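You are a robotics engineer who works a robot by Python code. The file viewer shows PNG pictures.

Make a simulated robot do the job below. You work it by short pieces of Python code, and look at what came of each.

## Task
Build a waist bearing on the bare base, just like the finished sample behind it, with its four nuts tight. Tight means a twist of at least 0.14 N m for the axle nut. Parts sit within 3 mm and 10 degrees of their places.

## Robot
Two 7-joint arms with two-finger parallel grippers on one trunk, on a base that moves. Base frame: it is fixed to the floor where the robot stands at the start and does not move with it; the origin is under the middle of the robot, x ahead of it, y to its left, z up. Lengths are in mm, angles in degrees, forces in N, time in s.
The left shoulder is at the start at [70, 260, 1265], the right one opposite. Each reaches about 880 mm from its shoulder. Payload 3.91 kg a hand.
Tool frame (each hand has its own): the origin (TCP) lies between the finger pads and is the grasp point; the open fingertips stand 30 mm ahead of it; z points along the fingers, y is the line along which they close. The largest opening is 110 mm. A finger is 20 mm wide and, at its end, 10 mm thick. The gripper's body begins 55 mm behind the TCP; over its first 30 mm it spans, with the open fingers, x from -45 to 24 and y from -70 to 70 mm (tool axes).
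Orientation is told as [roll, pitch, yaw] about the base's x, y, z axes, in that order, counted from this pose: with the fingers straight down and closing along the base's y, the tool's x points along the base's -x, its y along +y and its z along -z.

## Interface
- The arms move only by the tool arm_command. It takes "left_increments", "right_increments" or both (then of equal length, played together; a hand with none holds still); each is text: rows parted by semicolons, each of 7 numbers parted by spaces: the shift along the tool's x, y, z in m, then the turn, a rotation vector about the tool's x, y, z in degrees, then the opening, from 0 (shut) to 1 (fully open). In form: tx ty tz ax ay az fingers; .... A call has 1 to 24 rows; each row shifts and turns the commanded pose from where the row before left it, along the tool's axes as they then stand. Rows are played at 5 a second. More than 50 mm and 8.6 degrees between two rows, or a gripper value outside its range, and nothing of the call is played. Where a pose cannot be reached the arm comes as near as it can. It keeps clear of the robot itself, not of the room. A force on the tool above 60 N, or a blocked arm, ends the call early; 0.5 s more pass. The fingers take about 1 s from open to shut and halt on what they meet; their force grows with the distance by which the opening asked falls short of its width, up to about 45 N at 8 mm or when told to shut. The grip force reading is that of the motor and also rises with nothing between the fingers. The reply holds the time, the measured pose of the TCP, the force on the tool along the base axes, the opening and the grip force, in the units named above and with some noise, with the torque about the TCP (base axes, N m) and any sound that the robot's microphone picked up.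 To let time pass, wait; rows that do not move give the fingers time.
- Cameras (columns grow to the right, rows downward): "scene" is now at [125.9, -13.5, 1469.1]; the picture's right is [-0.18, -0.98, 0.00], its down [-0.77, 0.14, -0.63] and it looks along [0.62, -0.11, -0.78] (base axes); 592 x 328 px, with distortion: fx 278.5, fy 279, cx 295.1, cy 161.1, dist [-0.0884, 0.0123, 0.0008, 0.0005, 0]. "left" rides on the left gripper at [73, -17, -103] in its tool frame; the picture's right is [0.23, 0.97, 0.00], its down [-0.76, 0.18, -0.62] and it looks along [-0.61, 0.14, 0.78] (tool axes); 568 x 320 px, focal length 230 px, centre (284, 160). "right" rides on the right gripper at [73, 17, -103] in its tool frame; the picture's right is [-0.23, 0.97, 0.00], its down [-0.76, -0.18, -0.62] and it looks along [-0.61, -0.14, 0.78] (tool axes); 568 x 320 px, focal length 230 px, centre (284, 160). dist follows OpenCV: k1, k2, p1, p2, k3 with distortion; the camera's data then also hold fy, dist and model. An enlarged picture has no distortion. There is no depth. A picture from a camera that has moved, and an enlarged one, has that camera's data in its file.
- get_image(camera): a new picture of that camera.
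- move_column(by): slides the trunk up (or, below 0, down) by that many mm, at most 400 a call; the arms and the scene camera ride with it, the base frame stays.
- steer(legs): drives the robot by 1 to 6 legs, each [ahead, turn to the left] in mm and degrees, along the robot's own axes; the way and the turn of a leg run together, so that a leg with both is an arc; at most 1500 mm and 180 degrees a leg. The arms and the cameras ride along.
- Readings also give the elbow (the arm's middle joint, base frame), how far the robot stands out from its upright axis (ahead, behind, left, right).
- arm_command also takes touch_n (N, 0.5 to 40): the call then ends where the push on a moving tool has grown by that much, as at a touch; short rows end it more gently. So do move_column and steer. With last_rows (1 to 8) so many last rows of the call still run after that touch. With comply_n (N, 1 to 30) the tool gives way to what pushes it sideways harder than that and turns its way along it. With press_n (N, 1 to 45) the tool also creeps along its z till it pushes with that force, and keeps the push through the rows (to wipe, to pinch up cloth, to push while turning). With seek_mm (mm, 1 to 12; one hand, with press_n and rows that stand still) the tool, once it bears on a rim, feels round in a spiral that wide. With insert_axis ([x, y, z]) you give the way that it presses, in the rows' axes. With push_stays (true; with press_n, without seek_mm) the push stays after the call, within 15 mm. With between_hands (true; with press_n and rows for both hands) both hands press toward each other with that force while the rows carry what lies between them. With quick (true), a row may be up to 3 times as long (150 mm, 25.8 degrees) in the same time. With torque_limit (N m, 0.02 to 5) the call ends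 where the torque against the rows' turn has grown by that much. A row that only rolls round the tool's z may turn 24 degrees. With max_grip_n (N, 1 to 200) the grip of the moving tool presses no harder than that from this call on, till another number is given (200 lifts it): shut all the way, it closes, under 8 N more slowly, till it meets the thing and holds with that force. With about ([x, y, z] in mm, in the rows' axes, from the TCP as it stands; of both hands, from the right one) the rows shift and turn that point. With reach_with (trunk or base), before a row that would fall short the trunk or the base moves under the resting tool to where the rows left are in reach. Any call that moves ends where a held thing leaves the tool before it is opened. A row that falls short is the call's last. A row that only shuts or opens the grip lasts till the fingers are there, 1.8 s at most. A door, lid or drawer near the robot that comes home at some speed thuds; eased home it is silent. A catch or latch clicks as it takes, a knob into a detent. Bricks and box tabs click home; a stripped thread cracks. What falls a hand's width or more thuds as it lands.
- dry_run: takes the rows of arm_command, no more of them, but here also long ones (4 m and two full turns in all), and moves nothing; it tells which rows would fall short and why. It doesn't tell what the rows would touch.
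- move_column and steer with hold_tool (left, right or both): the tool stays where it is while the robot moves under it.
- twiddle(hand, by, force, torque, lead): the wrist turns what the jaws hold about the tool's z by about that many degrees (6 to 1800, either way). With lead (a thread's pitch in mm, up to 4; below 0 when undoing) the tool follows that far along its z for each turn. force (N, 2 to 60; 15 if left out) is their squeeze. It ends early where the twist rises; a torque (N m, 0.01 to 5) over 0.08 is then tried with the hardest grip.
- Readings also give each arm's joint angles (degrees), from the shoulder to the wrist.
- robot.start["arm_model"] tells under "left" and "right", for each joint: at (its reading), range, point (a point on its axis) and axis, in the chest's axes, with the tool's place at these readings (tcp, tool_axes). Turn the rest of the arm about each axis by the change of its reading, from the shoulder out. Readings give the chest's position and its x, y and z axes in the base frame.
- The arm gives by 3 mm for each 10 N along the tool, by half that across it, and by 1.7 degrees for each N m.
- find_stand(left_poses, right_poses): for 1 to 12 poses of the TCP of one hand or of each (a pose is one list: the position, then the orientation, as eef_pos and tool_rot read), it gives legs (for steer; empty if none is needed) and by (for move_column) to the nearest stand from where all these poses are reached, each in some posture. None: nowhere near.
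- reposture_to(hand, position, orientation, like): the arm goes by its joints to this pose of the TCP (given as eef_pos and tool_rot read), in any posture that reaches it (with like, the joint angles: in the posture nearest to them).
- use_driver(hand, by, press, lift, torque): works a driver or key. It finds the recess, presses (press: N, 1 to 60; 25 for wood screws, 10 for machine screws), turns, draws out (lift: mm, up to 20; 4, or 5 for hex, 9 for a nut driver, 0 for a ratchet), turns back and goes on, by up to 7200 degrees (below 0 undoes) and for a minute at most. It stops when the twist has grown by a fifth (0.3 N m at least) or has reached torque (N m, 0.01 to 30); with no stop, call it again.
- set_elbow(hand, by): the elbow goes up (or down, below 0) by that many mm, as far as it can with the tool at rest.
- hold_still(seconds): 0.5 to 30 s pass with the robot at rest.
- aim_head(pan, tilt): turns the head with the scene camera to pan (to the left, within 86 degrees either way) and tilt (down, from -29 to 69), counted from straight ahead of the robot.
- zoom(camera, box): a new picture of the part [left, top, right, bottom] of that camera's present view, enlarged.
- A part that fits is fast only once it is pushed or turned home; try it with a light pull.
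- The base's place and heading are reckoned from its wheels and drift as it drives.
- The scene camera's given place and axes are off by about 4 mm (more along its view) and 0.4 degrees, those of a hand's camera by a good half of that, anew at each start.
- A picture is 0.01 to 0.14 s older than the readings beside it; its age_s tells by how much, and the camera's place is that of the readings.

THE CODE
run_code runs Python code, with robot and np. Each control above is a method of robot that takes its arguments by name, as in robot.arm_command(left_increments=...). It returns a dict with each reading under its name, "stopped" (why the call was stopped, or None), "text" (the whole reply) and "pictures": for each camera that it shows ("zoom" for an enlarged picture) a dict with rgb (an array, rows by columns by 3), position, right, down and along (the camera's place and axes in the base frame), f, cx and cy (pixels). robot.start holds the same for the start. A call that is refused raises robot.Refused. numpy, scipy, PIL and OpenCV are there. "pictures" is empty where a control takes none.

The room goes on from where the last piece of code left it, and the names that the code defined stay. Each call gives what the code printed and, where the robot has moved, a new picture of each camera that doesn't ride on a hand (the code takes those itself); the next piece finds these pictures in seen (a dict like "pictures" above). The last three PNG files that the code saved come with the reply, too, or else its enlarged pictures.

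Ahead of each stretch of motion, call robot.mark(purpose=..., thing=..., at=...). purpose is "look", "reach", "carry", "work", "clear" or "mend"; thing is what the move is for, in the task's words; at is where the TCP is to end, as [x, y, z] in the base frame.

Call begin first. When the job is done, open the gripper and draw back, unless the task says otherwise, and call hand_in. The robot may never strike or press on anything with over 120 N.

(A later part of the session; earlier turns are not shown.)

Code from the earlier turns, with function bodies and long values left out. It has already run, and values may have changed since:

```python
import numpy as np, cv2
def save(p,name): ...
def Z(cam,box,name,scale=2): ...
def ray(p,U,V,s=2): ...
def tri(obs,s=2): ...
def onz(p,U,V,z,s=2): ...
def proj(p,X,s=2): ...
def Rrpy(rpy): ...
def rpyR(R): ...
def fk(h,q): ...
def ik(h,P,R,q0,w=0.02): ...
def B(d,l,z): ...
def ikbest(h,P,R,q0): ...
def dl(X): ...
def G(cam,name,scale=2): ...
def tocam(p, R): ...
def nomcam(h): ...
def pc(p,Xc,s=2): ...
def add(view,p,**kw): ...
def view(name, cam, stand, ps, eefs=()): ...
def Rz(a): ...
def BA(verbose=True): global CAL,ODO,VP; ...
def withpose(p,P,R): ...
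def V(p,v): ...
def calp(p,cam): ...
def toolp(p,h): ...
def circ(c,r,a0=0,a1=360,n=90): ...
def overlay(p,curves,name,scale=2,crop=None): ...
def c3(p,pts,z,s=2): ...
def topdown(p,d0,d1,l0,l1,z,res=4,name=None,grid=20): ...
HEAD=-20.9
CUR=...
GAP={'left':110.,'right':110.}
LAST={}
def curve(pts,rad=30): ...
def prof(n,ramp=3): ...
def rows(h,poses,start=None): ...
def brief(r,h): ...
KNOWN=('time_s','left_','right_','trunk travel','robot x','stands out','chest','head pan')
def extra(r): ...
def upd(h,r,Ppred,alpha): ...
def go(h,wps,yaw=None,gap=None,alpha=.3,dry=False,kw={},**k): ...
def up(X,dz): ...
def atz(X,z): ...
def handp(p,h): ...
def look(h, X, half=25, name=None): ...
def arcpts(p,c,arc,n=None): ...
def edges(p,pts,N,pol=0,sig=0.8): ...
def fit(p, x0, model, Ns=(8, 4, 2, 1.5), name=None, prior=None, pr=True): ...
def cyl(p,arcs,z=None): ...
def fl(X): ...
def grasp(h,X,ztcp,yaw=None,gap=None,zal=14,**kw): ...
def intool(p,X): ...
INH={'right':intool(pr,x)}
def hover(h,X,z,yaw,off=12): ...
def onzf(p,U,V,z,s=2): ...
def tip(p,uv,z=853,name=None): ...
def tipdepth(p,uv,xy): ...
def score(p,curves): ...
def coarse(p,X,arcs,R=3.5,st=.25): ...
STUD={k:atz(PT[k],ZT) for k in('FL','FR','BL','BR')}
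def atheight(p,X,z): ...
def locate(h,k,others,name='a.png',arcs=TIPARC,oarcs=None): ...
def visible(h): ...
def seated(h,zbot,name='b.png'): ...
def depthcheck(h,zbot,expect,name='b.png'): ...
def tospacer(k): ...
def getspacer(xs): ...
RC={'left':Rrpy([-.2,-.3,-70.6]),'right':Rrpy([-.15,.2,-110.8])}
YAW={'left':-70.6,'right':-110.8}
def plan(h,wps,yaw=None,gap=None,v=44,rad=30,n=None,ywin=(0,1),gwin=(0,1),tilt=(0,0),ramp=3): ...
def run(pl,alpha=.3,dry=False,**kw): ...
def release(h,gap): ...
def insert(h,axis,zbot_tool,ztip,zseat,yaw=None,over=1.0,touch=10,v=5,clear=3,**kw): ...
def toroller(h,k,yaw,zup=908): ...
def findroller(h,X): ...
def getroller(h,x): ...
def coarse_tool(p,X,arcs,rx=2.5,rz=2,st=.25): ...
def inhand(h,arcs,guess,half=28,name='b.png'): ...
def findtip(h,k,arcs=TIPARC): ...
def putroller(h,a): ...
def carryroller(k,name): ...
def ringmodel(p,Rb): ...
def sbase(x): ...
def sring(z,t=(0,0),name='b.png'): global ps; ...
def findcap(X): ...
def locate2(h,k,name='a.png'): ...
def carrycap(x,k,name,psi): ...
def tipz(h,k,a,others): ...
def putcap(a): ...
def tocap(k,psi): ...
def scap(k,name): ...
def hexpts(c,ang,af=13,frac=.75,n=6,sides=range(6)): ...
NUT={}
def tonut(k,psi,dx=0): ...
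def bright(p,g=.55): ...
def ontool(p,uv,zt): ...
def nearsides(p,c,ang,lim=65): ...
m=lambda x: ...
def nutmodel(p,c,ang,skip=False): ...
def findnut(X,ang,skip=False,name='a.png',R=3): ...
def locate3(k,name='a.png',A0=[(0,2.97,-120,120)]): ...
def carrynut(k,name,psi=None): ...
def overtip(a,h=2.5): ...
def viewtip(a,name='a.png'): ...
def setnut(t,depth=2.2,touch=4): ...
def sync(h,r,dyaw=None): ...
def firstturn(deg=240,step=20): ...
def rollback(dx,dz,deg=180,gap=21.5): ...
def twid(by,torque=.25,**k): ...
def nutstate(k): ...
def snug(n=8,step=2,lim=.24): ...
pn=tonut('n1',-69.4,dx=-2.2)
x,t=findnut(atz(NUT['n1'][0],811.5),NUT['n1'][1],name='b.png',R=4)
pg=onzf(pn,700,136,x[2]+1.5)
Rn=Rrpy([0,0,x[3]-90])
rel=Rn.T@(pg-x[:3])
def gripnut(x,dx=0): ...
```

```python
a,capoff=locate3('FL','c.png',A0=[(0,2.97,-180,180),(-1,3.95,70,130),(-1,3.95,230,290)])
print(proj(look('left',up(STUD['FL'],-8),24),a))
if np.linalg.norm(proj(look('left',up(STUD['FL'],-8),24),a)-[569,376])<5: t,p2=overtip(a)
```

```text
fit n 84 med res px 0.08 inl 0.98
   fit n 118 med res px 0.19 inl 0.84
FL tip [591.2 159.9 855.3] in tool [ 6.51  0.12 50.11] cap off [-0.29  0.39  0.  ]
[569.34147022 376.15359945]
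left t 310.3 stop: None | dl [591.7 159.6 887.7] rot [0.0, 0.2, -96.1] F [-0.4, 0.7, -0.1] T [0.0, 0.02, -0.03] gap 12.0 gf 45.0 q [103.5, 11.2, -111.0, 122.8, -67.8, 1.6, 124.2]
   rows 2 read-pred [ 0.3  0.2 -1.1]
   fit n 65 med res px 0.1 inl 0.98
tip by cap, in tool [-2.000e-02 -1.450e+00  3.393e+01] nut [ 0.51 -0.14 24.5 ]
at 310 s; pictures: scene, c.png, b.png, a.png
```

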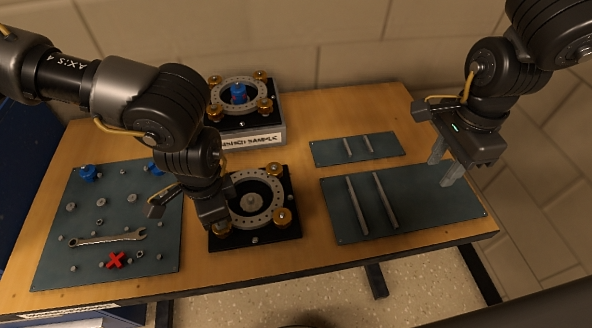

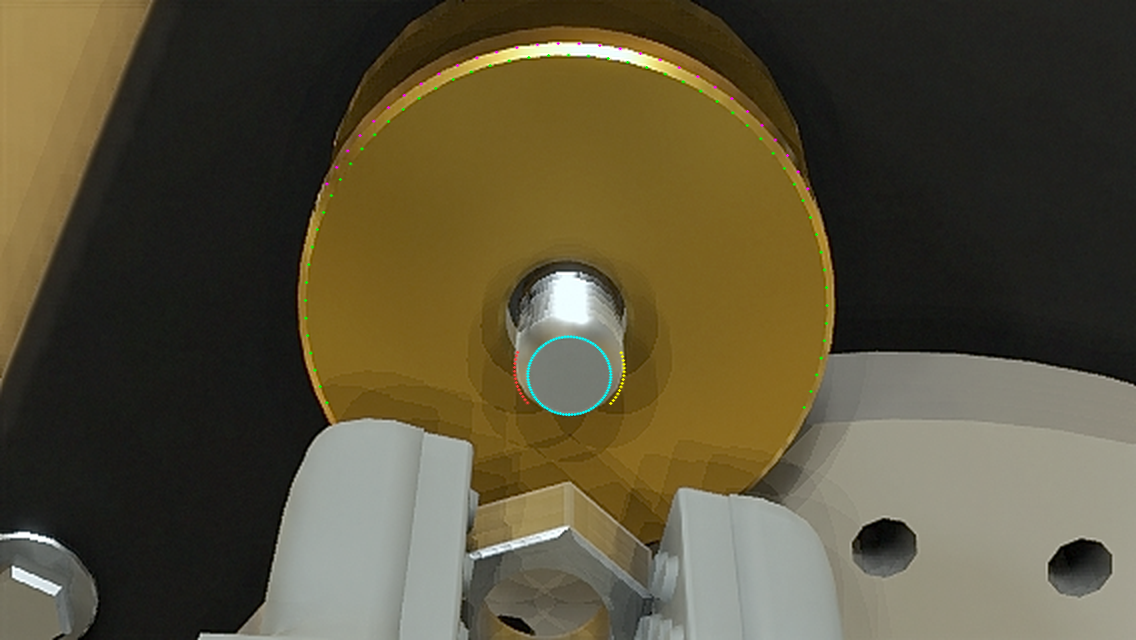

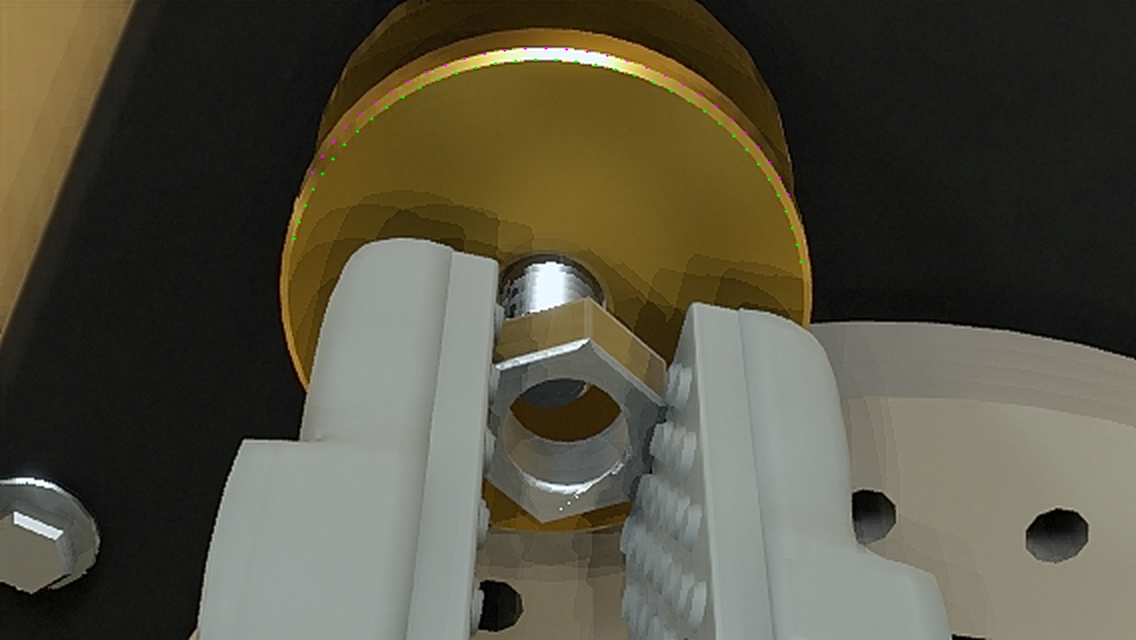

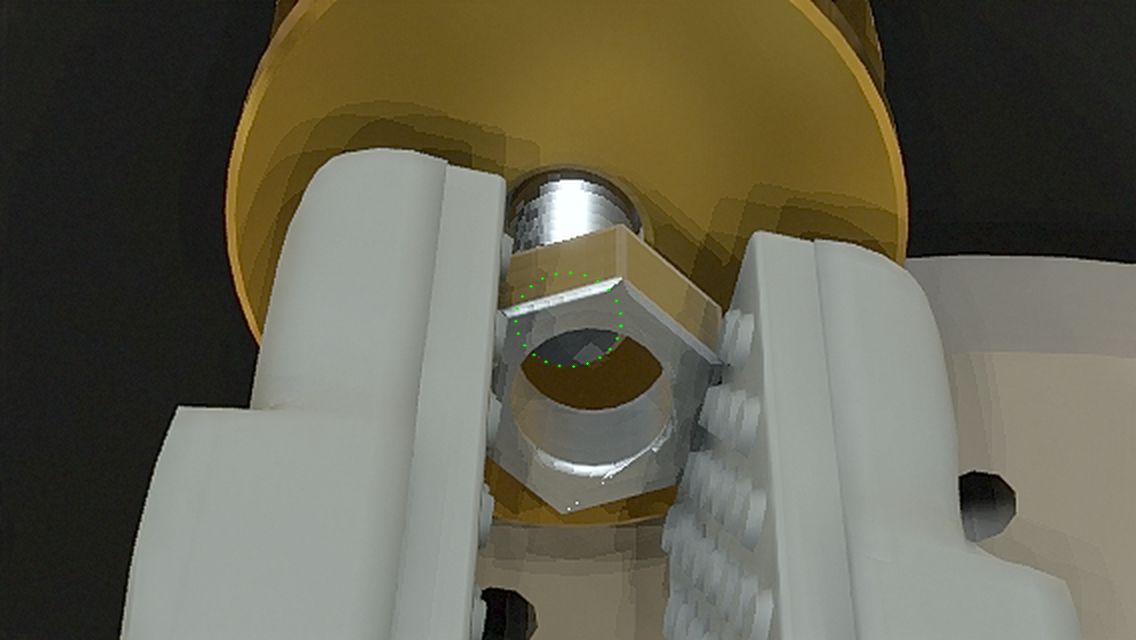

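```python
def startnut(t,k):
    t,p2=setnut(t); tt=intool(p2,t); e=tt-INH['left']; print('offset',np.round(e,2))
    if np.hypot(e[0],e[1])<.9 and e[2]<6.4:
        robot.mark(purpose='work',thing='axle nut: start the thread',at=fl(up(CUR['left'][0],-1)))
        r=firstturn(); P,R=CUR['left']; t,p2=viewtip(P+R@np.array([INH['left'][0],INH['left'][1],INH['left'][2]+5]),'c.png'); print('advance',round(tt[2]-intool(p2,t)[2],2)); return True
startnut(t,'FL')
```

```text
left t 311.9 stop: stopped in row 5 (left hand): the force on the tool changed by as much as was asked; the commanded pose now lies on the row's line, as far along as the tool got | dl [591.1 159.2 884.8] rot [0.1, 0.2, -96.0] F [1.2, 1.0, 0.5] T [-0.05, -0.01, -0.01] gap 12.0 gf 44.9 q [103.1, 10.9, -111.1, 122.7, -67.8, 1.2, 124.4]
   rows 8 read-pred [1.  0.4 1.2]
   >> stopped in row 5 (left hand): the force on the tool changed by as much as was asked; the commanded pose now lies on the row's line, as far along as the tool got
F tool [ 1.1  1.1 -0.5]
   fit n 67 med res px 0.09 inl 0.99
tip by cap, in tool [ 5.200e-01 -2.000e-02  3.083e+01] nut [ 0.51 -0.14 24.5 ]
offset [0.01 0.13 6.32]
left t 315.0 stop: None | dl [591.9 159.9 884.7] rot [0.4, -0.5, 23.7] F [4.3, 2.1, 2.7] T [-0.01, -0.1, 0.02] gap 12.0 gf 45.4 q [105.4, 9.8, -114.5, 122.8, -64.3, 1.6, -115.3]
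   >> left joints allow a turn about the tool's z of: [50.0, -290.0]
   fit n 63 med res px 0.09 inl 1.0
tip by cap, in tool [ 0.1   0.42 29.73] nut [ 0.51 -0.14 24.5 ]
advance 1.1
at 315 s; pictures: scene, a.png, b.png, c.png
```

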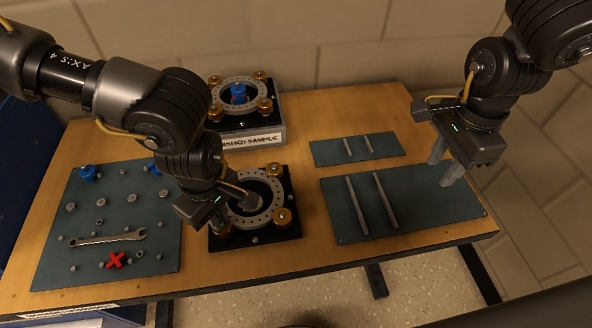

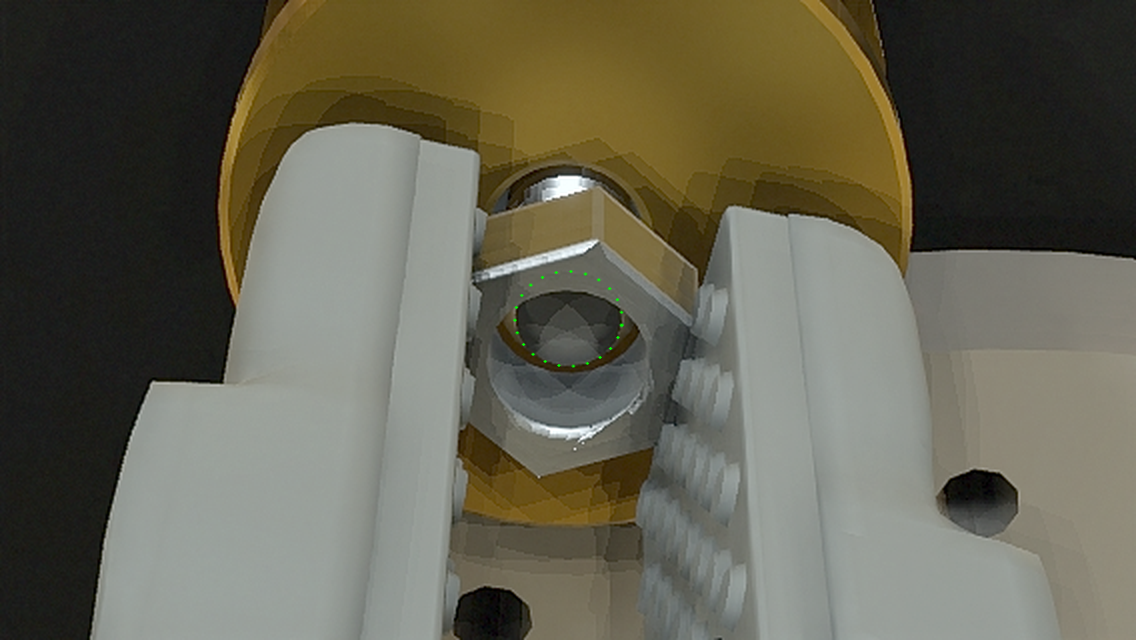

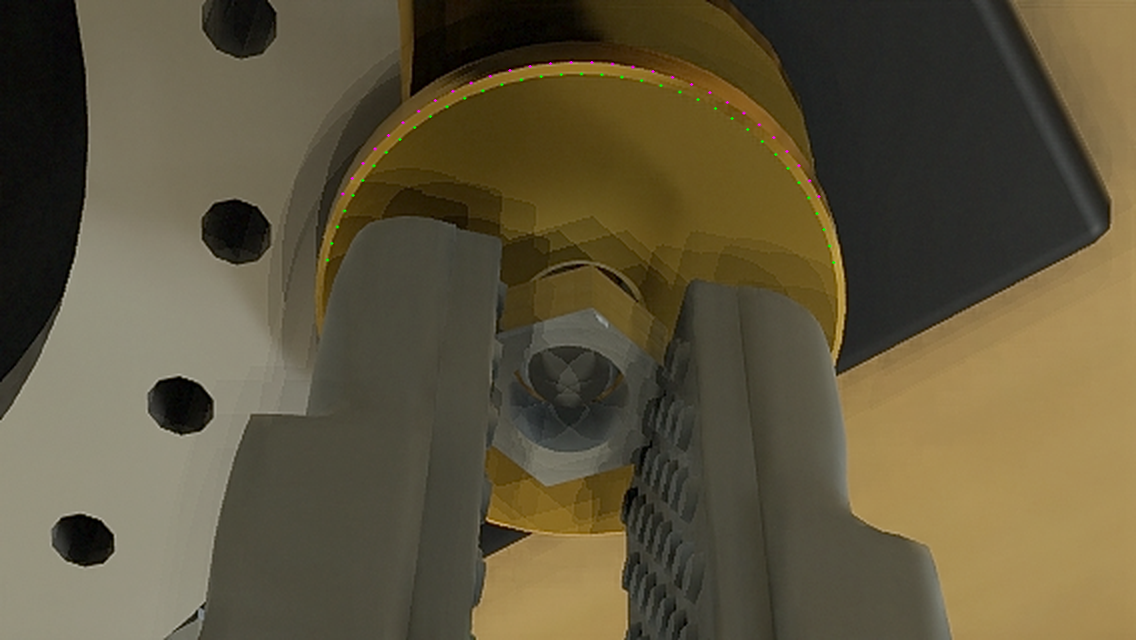

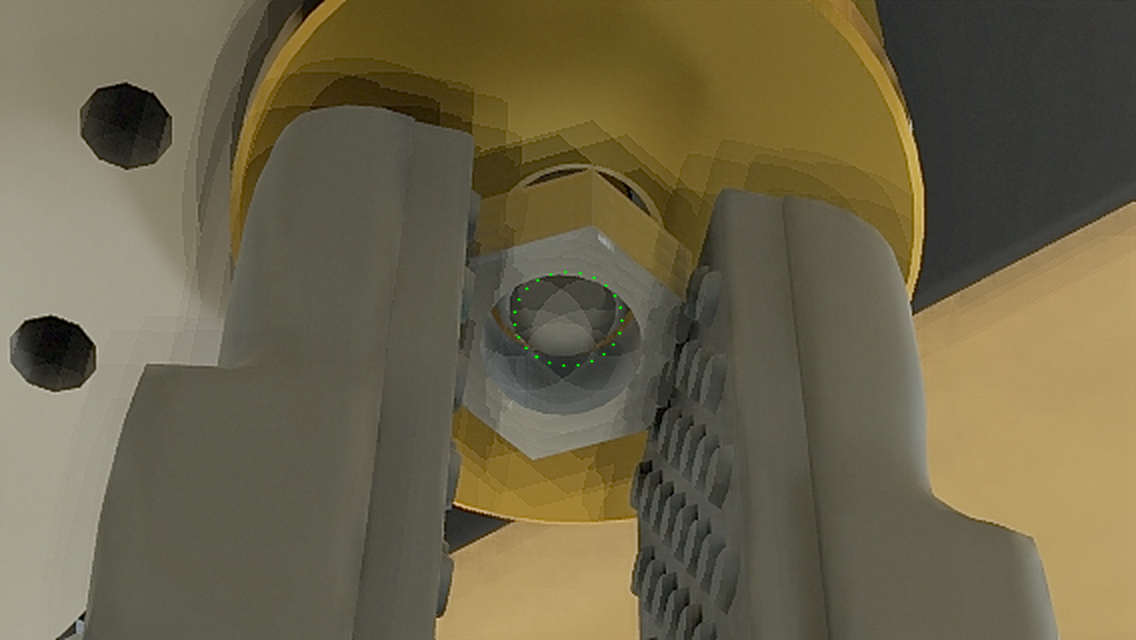

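```python
import io,contextlib
GO=21.5/110
def quiet(f,*a,**k):
    b=io.StringIO()
    with contextlib.redirect_stdout(b): out=f(*a,**k)
    return out,b.getvalue()
def nuttop(name='a.png'):
    P,R=CUR['left']; X=P+R@np.array([0,0,24.8]); p=bright(look('left',up(X,-3),14)); ang=rpyR(R)[2]+90
    m=lambda x:hexpts(up(x[:3],-.4),x[3],13,n=14)+[arcpts(p,x[:3],(-.3,4.32,-80,80))]; best=(-1,None)
    for dz in (-1.5,0,1.5):
        X1=atheight(p,X,X[2]+dz); cs=m(np.r_[X1,ang])
        for dx in np.arange(-2.4,2.41,.3):
            for dy in np.arange(-2.4,2.41,.3):
                sc=score(p,[c+[dx,dy,0] for c in cs])
                if sc>best[0]: best=(sc,X1+[dx,dy,0])
    x=fit(p,np.r_[best[1],ang],m,Ns=(2.5,1.5,1.2),name=name,pr=False); return intool(p,x),(x[3]-ang+30)%60-30
def back(deg=240):
    n=int(np.ceil(deg/24.0001)); rw=['0 0 0 0 0 0 %.4f'%GO]+['0 0 0 0 0 %.3f %.4f'%(-deg/n,GO)]*n
    r=robot.arm_command(left_increments=';'.join(rw)); quiet(sync,'left',r,deg); GAP['left']=21.5; return r
def stroke(t,deg=240,step=24,lim=.13):
    e=np.array([t[0],t[1],t[2]-25.0]); e[:2]*=(np.hypot(*e[:2])>.8)*.7; e[2]=np.clip(e[2],-1,1.6); rw=[]
    if np.linalg.norm(e)>.4: rw.append('%.5f %.5f %.5f 0 0 0 %.4f'%(*(e/1000),GO))
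    n=int(np.ceil(deg/(step+1e-3))); rw+=['0 0 0 0 0 0 0']+['0 0 0 0 0 %.3f 0'%(deg/n)]*n
    y0=YAW['left']; r=robot.arm_command(left_increments=';'.join(rw),torque_limit=lim); quiet(sync,'left',r); GAP['left']=0
    print('stroke: turned %.0f'%(y0-YAW['left']),'stop',r['stopped'],'F',r['left_force'],'T',r['left_ft_torque'],'gap',r['left_finger_gap'],'z',r['left_eef_pos'][2],'t',r['time_s'],'q',r['left_joint angles'])
    for ln in r['text'].split('\n'):
        if not ln.startswith(KNOWN): print('   >>',ln)
    return r,y0-YAW['left']
def rundown(n,total):
    for i in range(n):
        r=back()
        if r['stopped']: print(r['text']); break
        t,da=nuttop(); print('nut in tool',np.round(t,2),'angle',round(da,1))
        if np.hypot(*t[:2])>2.6 or abs(t[2]-25)>2.6 or abs(da)>12: print('check'); break
        r,d=stroke(t); total+=d
        if r['stopped']: break
    print('total',round(total)); return total
robot.mark(purpose='work',thing='axle nut: run it down and tighten it',at=fl(atz(STUD['FL'],877)))
total=rundown(3,240)
```

```text
nut in tool [ 0.23 -0.44 24.14] angle -0.5
stroke: turned 240 stop None F [-0.9, 1.4, 0.8] T [-0.07, -0.1, -0.02] gap 12.2 z 883.1 t 321.6 q [107.2, 8.6, -118.4, 122.8, -59.7, 1.3, -114.9]
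   >> left joints allow a turn about the tool's z of: [60.0, -290.0]
nut in tool [-0.43  0.34 24.49] angle 0.7
stroke: turned 240 stop None F [-0.6, -2.0, 0.5] T [-0.13, -0.07, 0.03] gap 12.0 z 883.7 t 327.4 q [106.6, 9.0, -117.7, 122.9, -60.5, 0.9, -115.1]
   >> left joints allow a turn about the tool's z of: [60.0, -290.0]
nut in tool [ 0.66  0.15 26.43] angle 0.2
stroke: turned 240 stop None F [0.2, -3.3, 0.3] T [-0.03, -0.02, 0.04] gap 12.0 z 882.7 t 333.6 q [106.8, 8.7, -118.0, 122.8, -60.4, 1.2, -115.0]
   >> left joints allow a turn about the tool's z of: [60.0, -290.0]
total 961
at 334 s; pictures: scene, a.png
```

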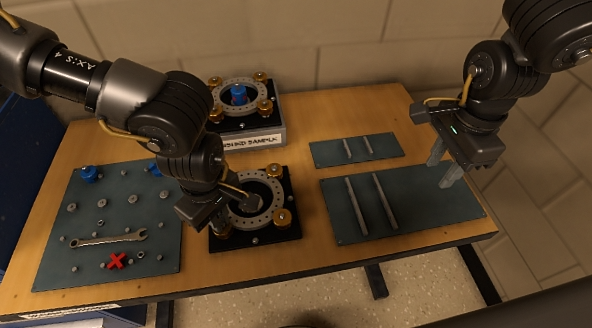

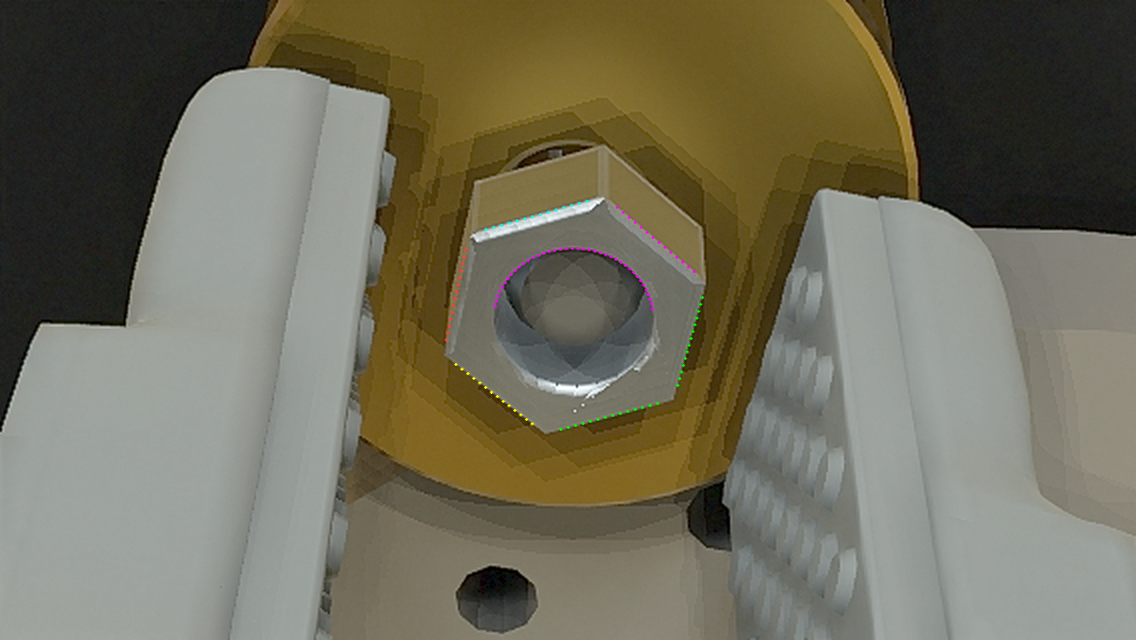

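```python
def stroke(t,deg=240,step=24,lim=.13):
    e=np.array([t[0],t[1],.8+.4*(t[2]-25.9)]); e[:2]*=(np.hypot(*e[:2])>.8)*.6; e[2]=np.clip(e[2],0,1.5); rw=[]
    if np.linalg.norm(e)>.25: rw.append('%.5f %.5f %.5f 0 0 0 %.4f'%(*(e/1000),GO))
    n=int(np.ceil(deg/(step+1e-3))); rw+=['0 0 0 0 0 0 0']+['0 0 0 0 0 %.3f 0'%(deg/n)]*n
    y0=YAW['left']; r=robot.arm_command(left_increments=';'.join(rw),torque_limit=lim); quiet(sync,'left',r); GAP['left']=0
    print('stroke: turned %.0f'%(y0-YAW['left']),'stop',r['stopped'],'F',r['left_force'],'T',r['left_ft_torque'],'gap',r['left_finger_gap'],'z',r['left_eef_pos'][2],'t',r['time_s'])
    for ln in r['text'].split('\n'):
        if not ln.startswith(KNOWN) and 'allow' not in ln: print('   >>',ln)
    return r,y0-YAW['left']
total=rundown(3,total)
def laststroke(total):
    r=back(); t,da=nuttop(); print('nut in tool',np.round(t,2),'angle',round(da,1)); t[2]-=.7
    r,d=stroke(t,240,11,.12); total+=d; print('total',round(total)); return total
if not LAST['r']['stopped'] and total>1600: total=laststroke(total)
p=bright(look('left',up(CUR['left'][0],-28),14)); overlay(p,[],'b.png');
```

```text
nut in tool [ 0.46 -0.24 25.61] angle 0.1
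stroke: turned 240 stop None F [3.0, 0.8, -0.6] T [0.02, -0.06, 0.01] gap 12.1 z 881.2 t 339.7
nut in tool [ 0.94 -0.19 25.98] angle -0.4
stroke: turned 240 stop None F [-1.9, -3.2, 0.2] T [0.02, 0.11, -0.03] gap 12.1 z 879.9 t 345.8
nut in tool [-0.66  0.22 25.94] angle 2.2
stroke: turned 240 stop None F [0.4, -2.1, -0.8] T [-0.18, 0.01, 0.04] gap 12.0 z 879.1 t 351.9
total 1682
nut in tool [-0.24 -0.1  26.11] angle -0.0
stroke: turned 134 stop stopped in row 15 (left hand): the torque grew by the amount asked; the commanded pose is now the measured one F [0.2, 0.0, 0.0] T [0.03, 0.01, -0.06] gap 11.9 z 879.2 t 359.3
   >> stopped in row 15 (left hand): the torque grew by the amount asked; the commanded pose is now the measured one
total 1816
at 359 s; pictures: scene, a.png, b.png
```

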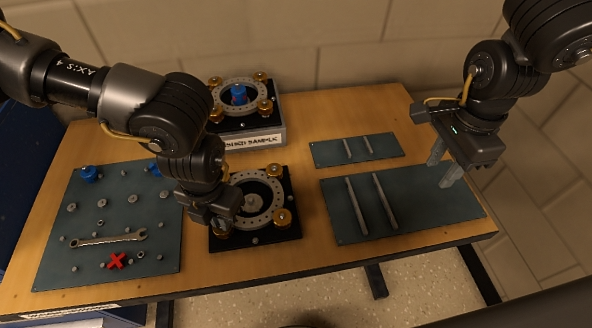

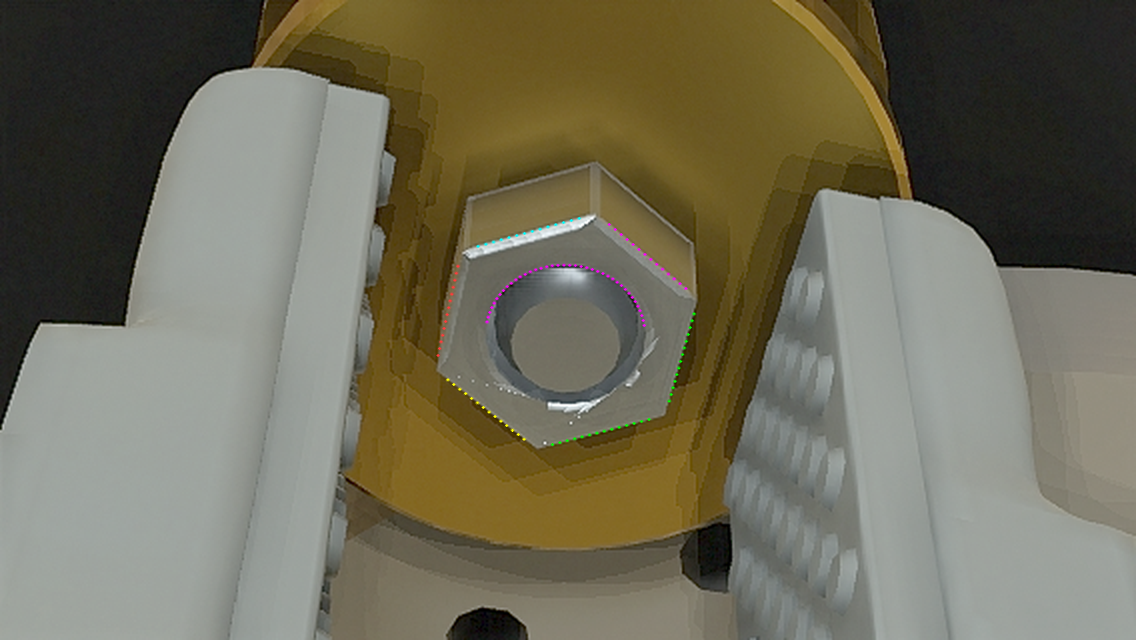

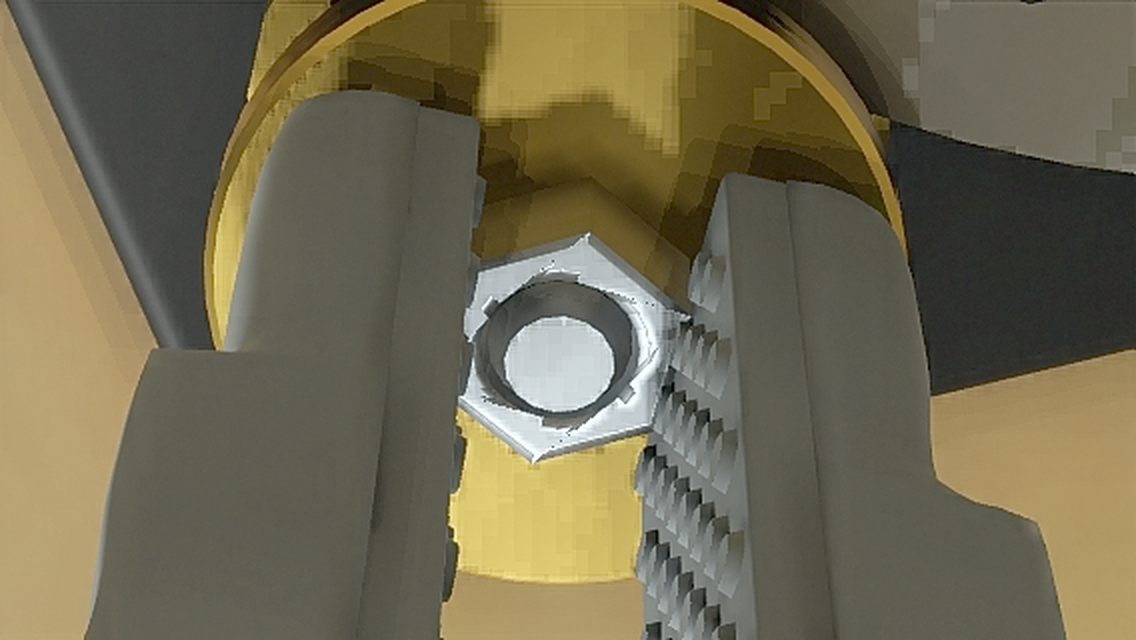

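```python
def tighten(goal=.2,step=5,maxn=6):
    for i in range(maxn):
        y0=YAW['left']; r=robot.arm_command(left_increments=';'.join(['0 0 0 0 0 %.2f 0'%(step/3)]*3+['0 0 0 0 0 0 0'])); quiet(sync,'left',r)
        print('turned %.1f'%(y0-YAW['left']),'T',r['left_ft_torque'],'F',r['left_force'],'gap',r['left_finger_gap'],[ln for ln in r['text'].split('\n') if not ln.startswith(KNOWN) and 'allow' not in ln])
        if r['left_ft_torque'][2]>=goal: break
    p=bright(look('left',up(CUR['left'][0],-28),14)); overlay(p,[],'b.png'); return r
r=tighten()
```

```text
turned 4.3 T [0.02, -0.05, 0.13] F [-0.9, -1.5, 0.6] gap 11.9 []
turned 4.8 T [0.0, -0.05, 0.1] F [0.0, -1.7, -0.4] gap 11.9 []
turned 5.2 T [0.06, -0.07, 0.1] F [-0.7, 0.3, 0.7] gap 11.9 []
turned 5.0 T [-0.01, 0.04, 0.07] F [-2.2, -2.9, -0.2] gap 11.9 []
turned 4.9 T [-0.06, 0.06, 0.12] F [-3.0, -2.0, 0.1] gap 11.9 []
turned 5.1 T [-0.03, 0.01, 0.17] F [-2.5, -2.4, -0.1] gap 11.9 []
at 365 s; pictures: scene, b.png
```

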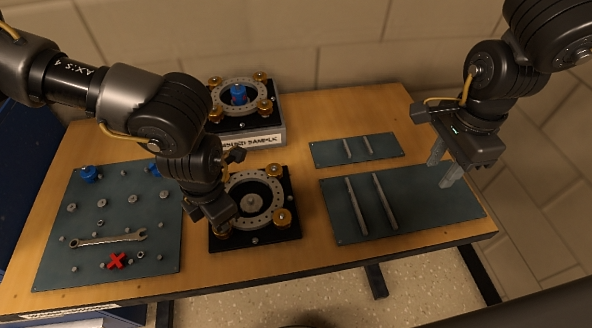

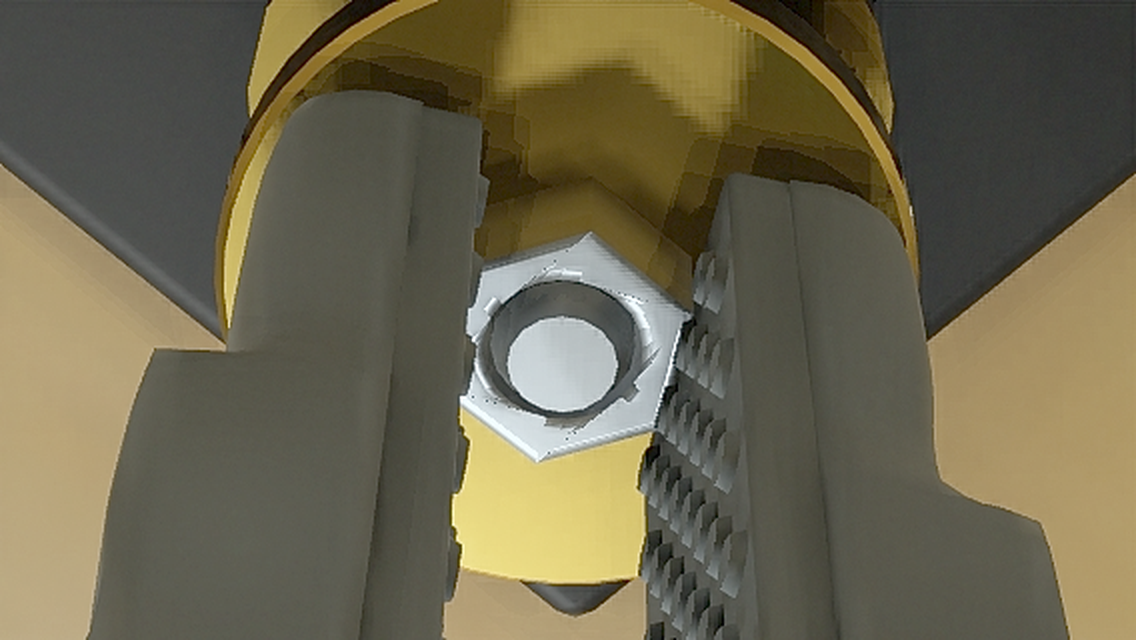

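```python
r=robot.hold_still(seconds=.5); T0=r['left_ft_torque'][2]; print(r['left_ft_torque'],r['left_tool_rot'])
y0=YAW['left']; r=snug(n=15,step=2,lim=round(.25-max(T0,0),3)); print('turned',y0-YAW['left'])
p=bright(look('left',up(CUR['left'][0],-28),14)); overlay(p,[],'b.png');
```

```text
[-0.07, -0.04, 0.02] [0.0, 0.0, 100.6]
left t 371.4 stop: None | dl [592.  158.1 879. ] rot [0.0, -0.3, 70.8] F [-3.7, 0.5, 0.1] T [0.04, 0.03, 0.08] gap 12.2 gf 45.1 q [104.4, 9.5, -115.9, 122.2, -63.0, 0.2, -68.9]
   >> left_mean force: [-3.48, 0.45, 0.04]
   >> left joints allow a turn about the tool's z of: [100.0, -240.0]
turned 30.10000000000008
at 371 s; pictures: scene, b.png
```

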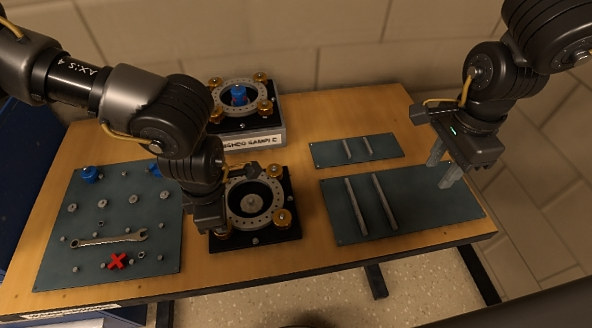

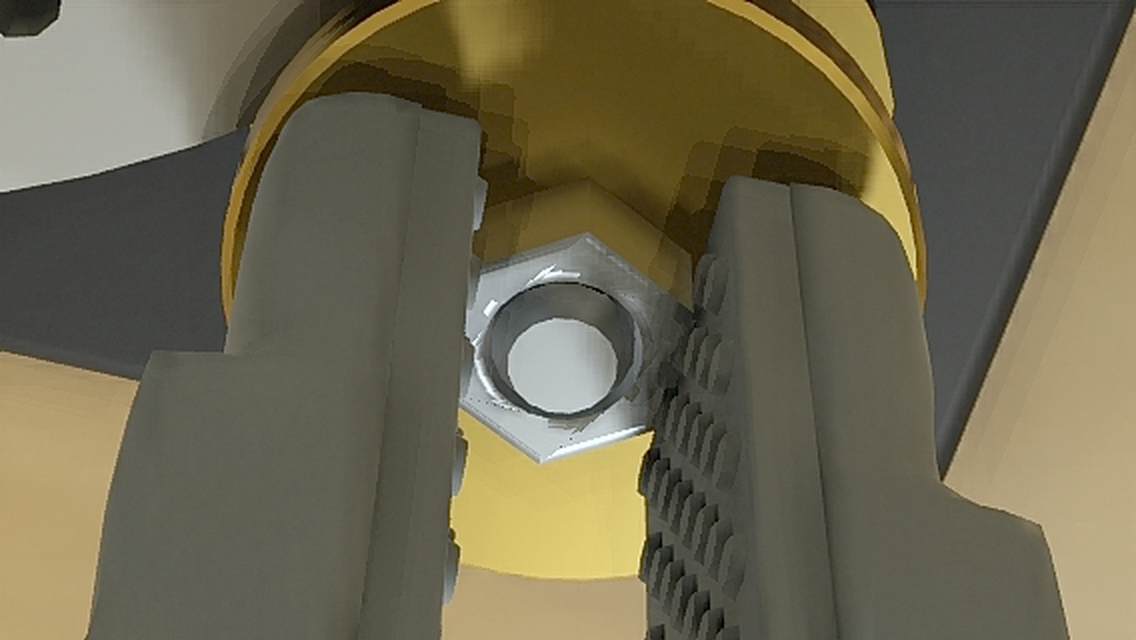

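```python
def proof(lim=.21,n=18,step=1.5):
    r=robot.arm_command(left_increments='0 0 0 0 0 0 %.4f'%(17/110)); quiet(sync,'left',r); print('open T',r['left_ft_torque'])
    t,da=nuttop('a.png'); print('nut',np.round(t,2),'angle to jaws',round(da,1)); y0=YAW['left']
    r=robot.arm_command(left_increments=';'.join(['0 0 0 0 0 0 0']+['0 0 0 0 0 %.2f 0'%step]*n),torque_limit=lim); sync('left',r); print('turned',round(y0-YAW['left'],1))
    p=bright(look('left',up(CUR['left'][0],-28),14)); overlay(p,[],'b.png'); return r
r=proof(); print(r['text'])
```

```text
open T [0.01, 0.02, 0.03]
nut [-1.88  1.05 27.98] angle to jaws 1.7
left t 373.3 stop: stopped in row 3 (left hand): the torque grew by the amount asked; the commanded pose is now the measured one | dl [591.7 159.5 880.1] rot [-0.1, -0.2, 70.4] F [-0.1, 0.3, -0.3] T [0.06, 0.03, 0.0] gap 12.0 gf 45.0 q [104.4, 9.4, -115.8, 122.4, -63.1, -0.1, -69.1]
   >> left joints allow a turn about the tool's z of: [100.0, -240.0]
   >> stopped in row 3 (left hand): the torque grew by the amount asked; the commanded pose is now the measured one
turned 0.4
time_s: 373.3
left_eef_pos: [609.5, -64.2, 880.1]
left_tool_rot: [-0.1, -0.2, 70.4]
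left_force: [-0.1, 0.3, -0.3]
left_ft_torque: [0.06, 0.03, 0.0]
left_finger_gap: 12.0
left_gripper_force: 45.0
left_joint angles: [104.4, 9.4, -115.8, 122.4, -63.1, -0.1, -69.1]
left_elbow: [713.9, 113.2, 1251.6]
right_eef_pos: [431.1, -433.4, 1002.8]
right_tool_rot: [0.1, -0.3, -110.9]
right_force: [0.8, 0.2, -0.1]
right_ft_torque: [-0.01, 0.02, 0.01]
right_finger_gap: 38.4
right_gripper_force: 0.1
right_joint angles: [130.1, 49.6, -121.3, 141.3, -71.4, 16.1, -92.7]
right_elbow: [277.6, -605.4, 1331.8]
left joints allow a turn about the tool's z of: [100.0, -240.0]
trunk travel left (down, up): [-682.0, 258.0]
robot x, y, heading: [202.3, -10.5, -20.9]
stands out: [508.0, 284.0, 373.0, 609.0]
chest position: [202.3, -7.1, 1172.5]
chest axes: [[0.9348, -0.3551, 0.0], [0.3551, 0.9348, 0.0], [0.0, -0.0001, 1.0]]
head pan, tilt: [-10.2, 51.0]
stopped in row 3 (left hand): the torque grew by the amount asked; the commanded pose is now the measured one
at 373 s; pictures: scene, a.png, b.png
```

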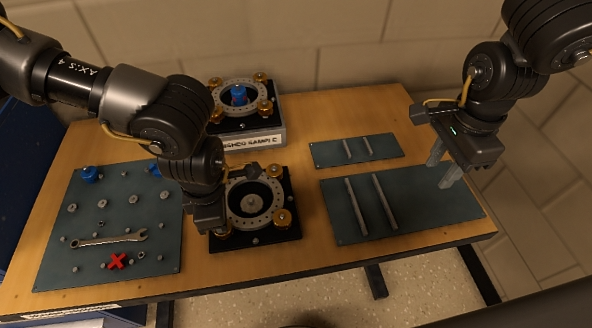

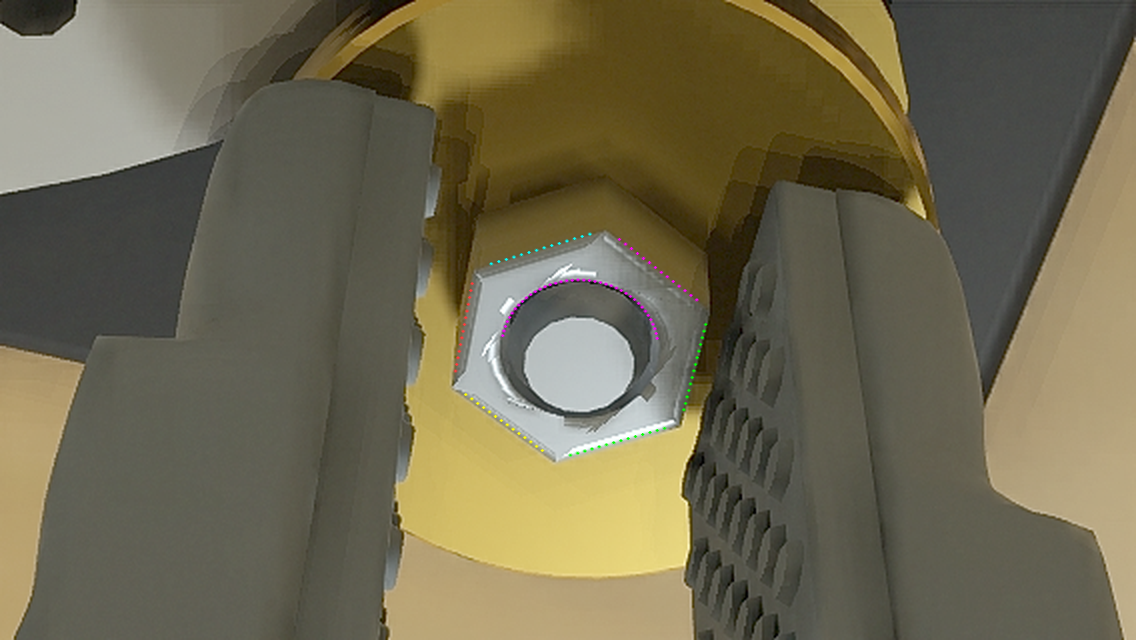

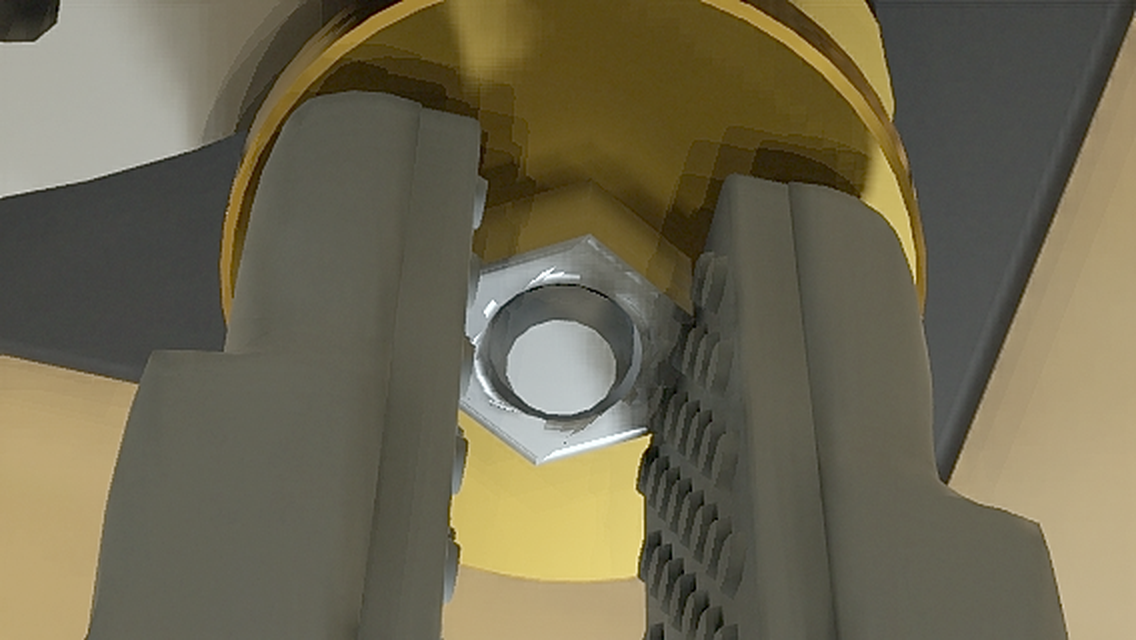

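```python
robot.mark(purpose='clear',thing='axle nut',at=fl(atz(CUR['left'][0],903))); release('left',23)
pn=tonut('n3',-88.8)
x,t=findnut(atz(NUT['n3'][0],811.2),NUT['n3'][1],name='b.png',R=4)
```

```text
left t 373.8 stop: None | dl [592.1 159.4 879.9] rot [-0.1, -0.2, 70.4] F [0.4, -0.3, -0.5] T [-0.03, -0.02, 0.0] gap 23.0 gf 0.1 q [104.4, 9.4, -115.8, 122.4, -63.1, -0.1, -69.0]
   rows 1 read-pred [ 0.3 -0.2 -0.2]
   >> left_mean force: [0.03, 0.09, 0.24]
left t 379.9 stop: None | dl [569.1 336.3 856.1] rot [0.4, 0.2, -109.6] F [0.5, 0.7, 0.2] T [0.03, 0.01, 0.02] gap 23.0 gf 0.0 q [104.3, 39.0, -123.4, 135.0, -65.0, -9.1, 92.1]
   rows 26 read-pred [-0.4 -1.1 -1.9]
   fit n 152 med res px 0.14 inl 0.99
nut [570.4 338.5 812.5] ang 33.7 in tool [ 1.43  1.06 44.52]
at 380 s; pictures: scene, a.png, b.png
```

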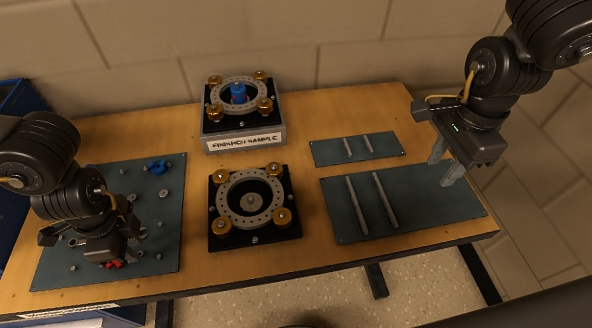

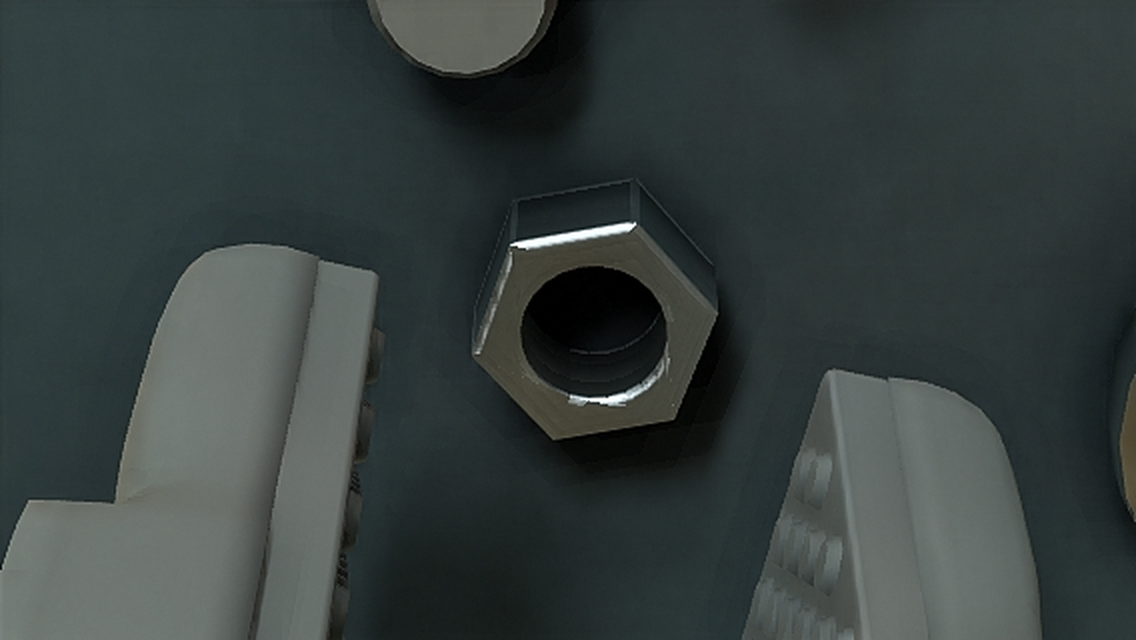

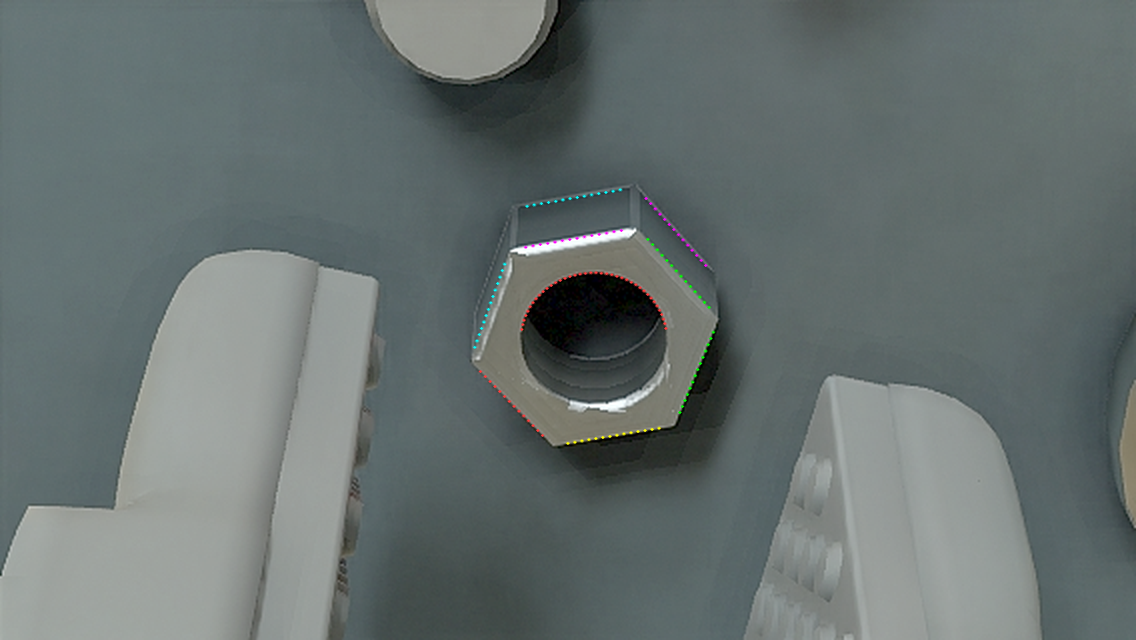

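```python
TIPFULL=[(0,2.97,-180,180),(-1,3.95,70,130),(-1,3.95,230,290)]
def carrynut(k,name,psi=None):
    yaw=YAW['left'] if psi is None else HEAD+psi
    robot.mark(purpose='carry',thing='axle nut onto the '+name+' axle',at=fl(atz(STUD[k],883)))
    go('left',[atz(CUR['left'][0],905),hover('left',STUD[k],905,yaw,5+INH['left'][0])],yaw,alpha=.5,rad=45,ywin=(.15,1))
    return locate3(k,'c.png',A0=TIPFULL)
gripnut(x,0)
if 11<LAST['r']['left_finger_gap']<13: a,capoff=carrynut('FR','front right',-83)
```

```text
left t 381.0 stop: None | dl [570.7 341.1 837.6] rot [0.3, 0.2, -116.3] F [-0.1, -0.3, 0.4] T [-0.01, 0.01, 0.0] gap 23.0 gf 0.1 q [102.6, 38.9, -125.0, 133.3, -63.5, -11.0, 83.3]
   rows 4 read-pred [ 1.2  2.3 -0.2]
   fit n 152 med res px 0.13 inl 1.0
nut [570.4 338.4 810.9] ang 33.0 in tool [-0.77 -0.12 26.92]
corr [-0.77 -0.12  1.62]
left t 382.0 stop: None | dl [569.  338.4 838.1] rot [0.3, 0.2, -116.3] F [1.1, -0.1, 0.2] T [-0.02, 0.01, -0.02] gap 12.0 gf 44.5 q [102.3, 38.7, -125.0, 133.2, -63.4, -11.2, 83.4]
   rows 3 read-pred [-1.1  0.6  1.9]
   >> left_mean force: [-0.26, -0.45, 0.02]
   fit n 123 med res px 0.13 inl 0.89
nut [570.2 338.7 812. ] ang -26.4 in tool [ 0.35 -0.17 24.33]
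left t 384.7 stop: None | dl [591.9  27.2 903.3] rot [0.0, 0.1, -104.0] F [0.3, 1.2, -0.2] T [-0.02, -0.01, -0.02] gap 12.0 gf 45.2 q [106.3, -8.4, -109.2, 105.7, -65.1, 9.9, 120.3]
   rows 11 read-pred [-0.9 -1.6 -1.7]
   fit n 83 med res px 0.19 inl 0.89
   fit n 120 med res px 0.19 inl 0.74
FR tip [591.8  35.5 854.1] in tool [ 7.29  0.71 50.1 ] cap off [-0.57  0.55  0.  ]
at 385 s; pictures: scene, a.png, b.png, c.png
```

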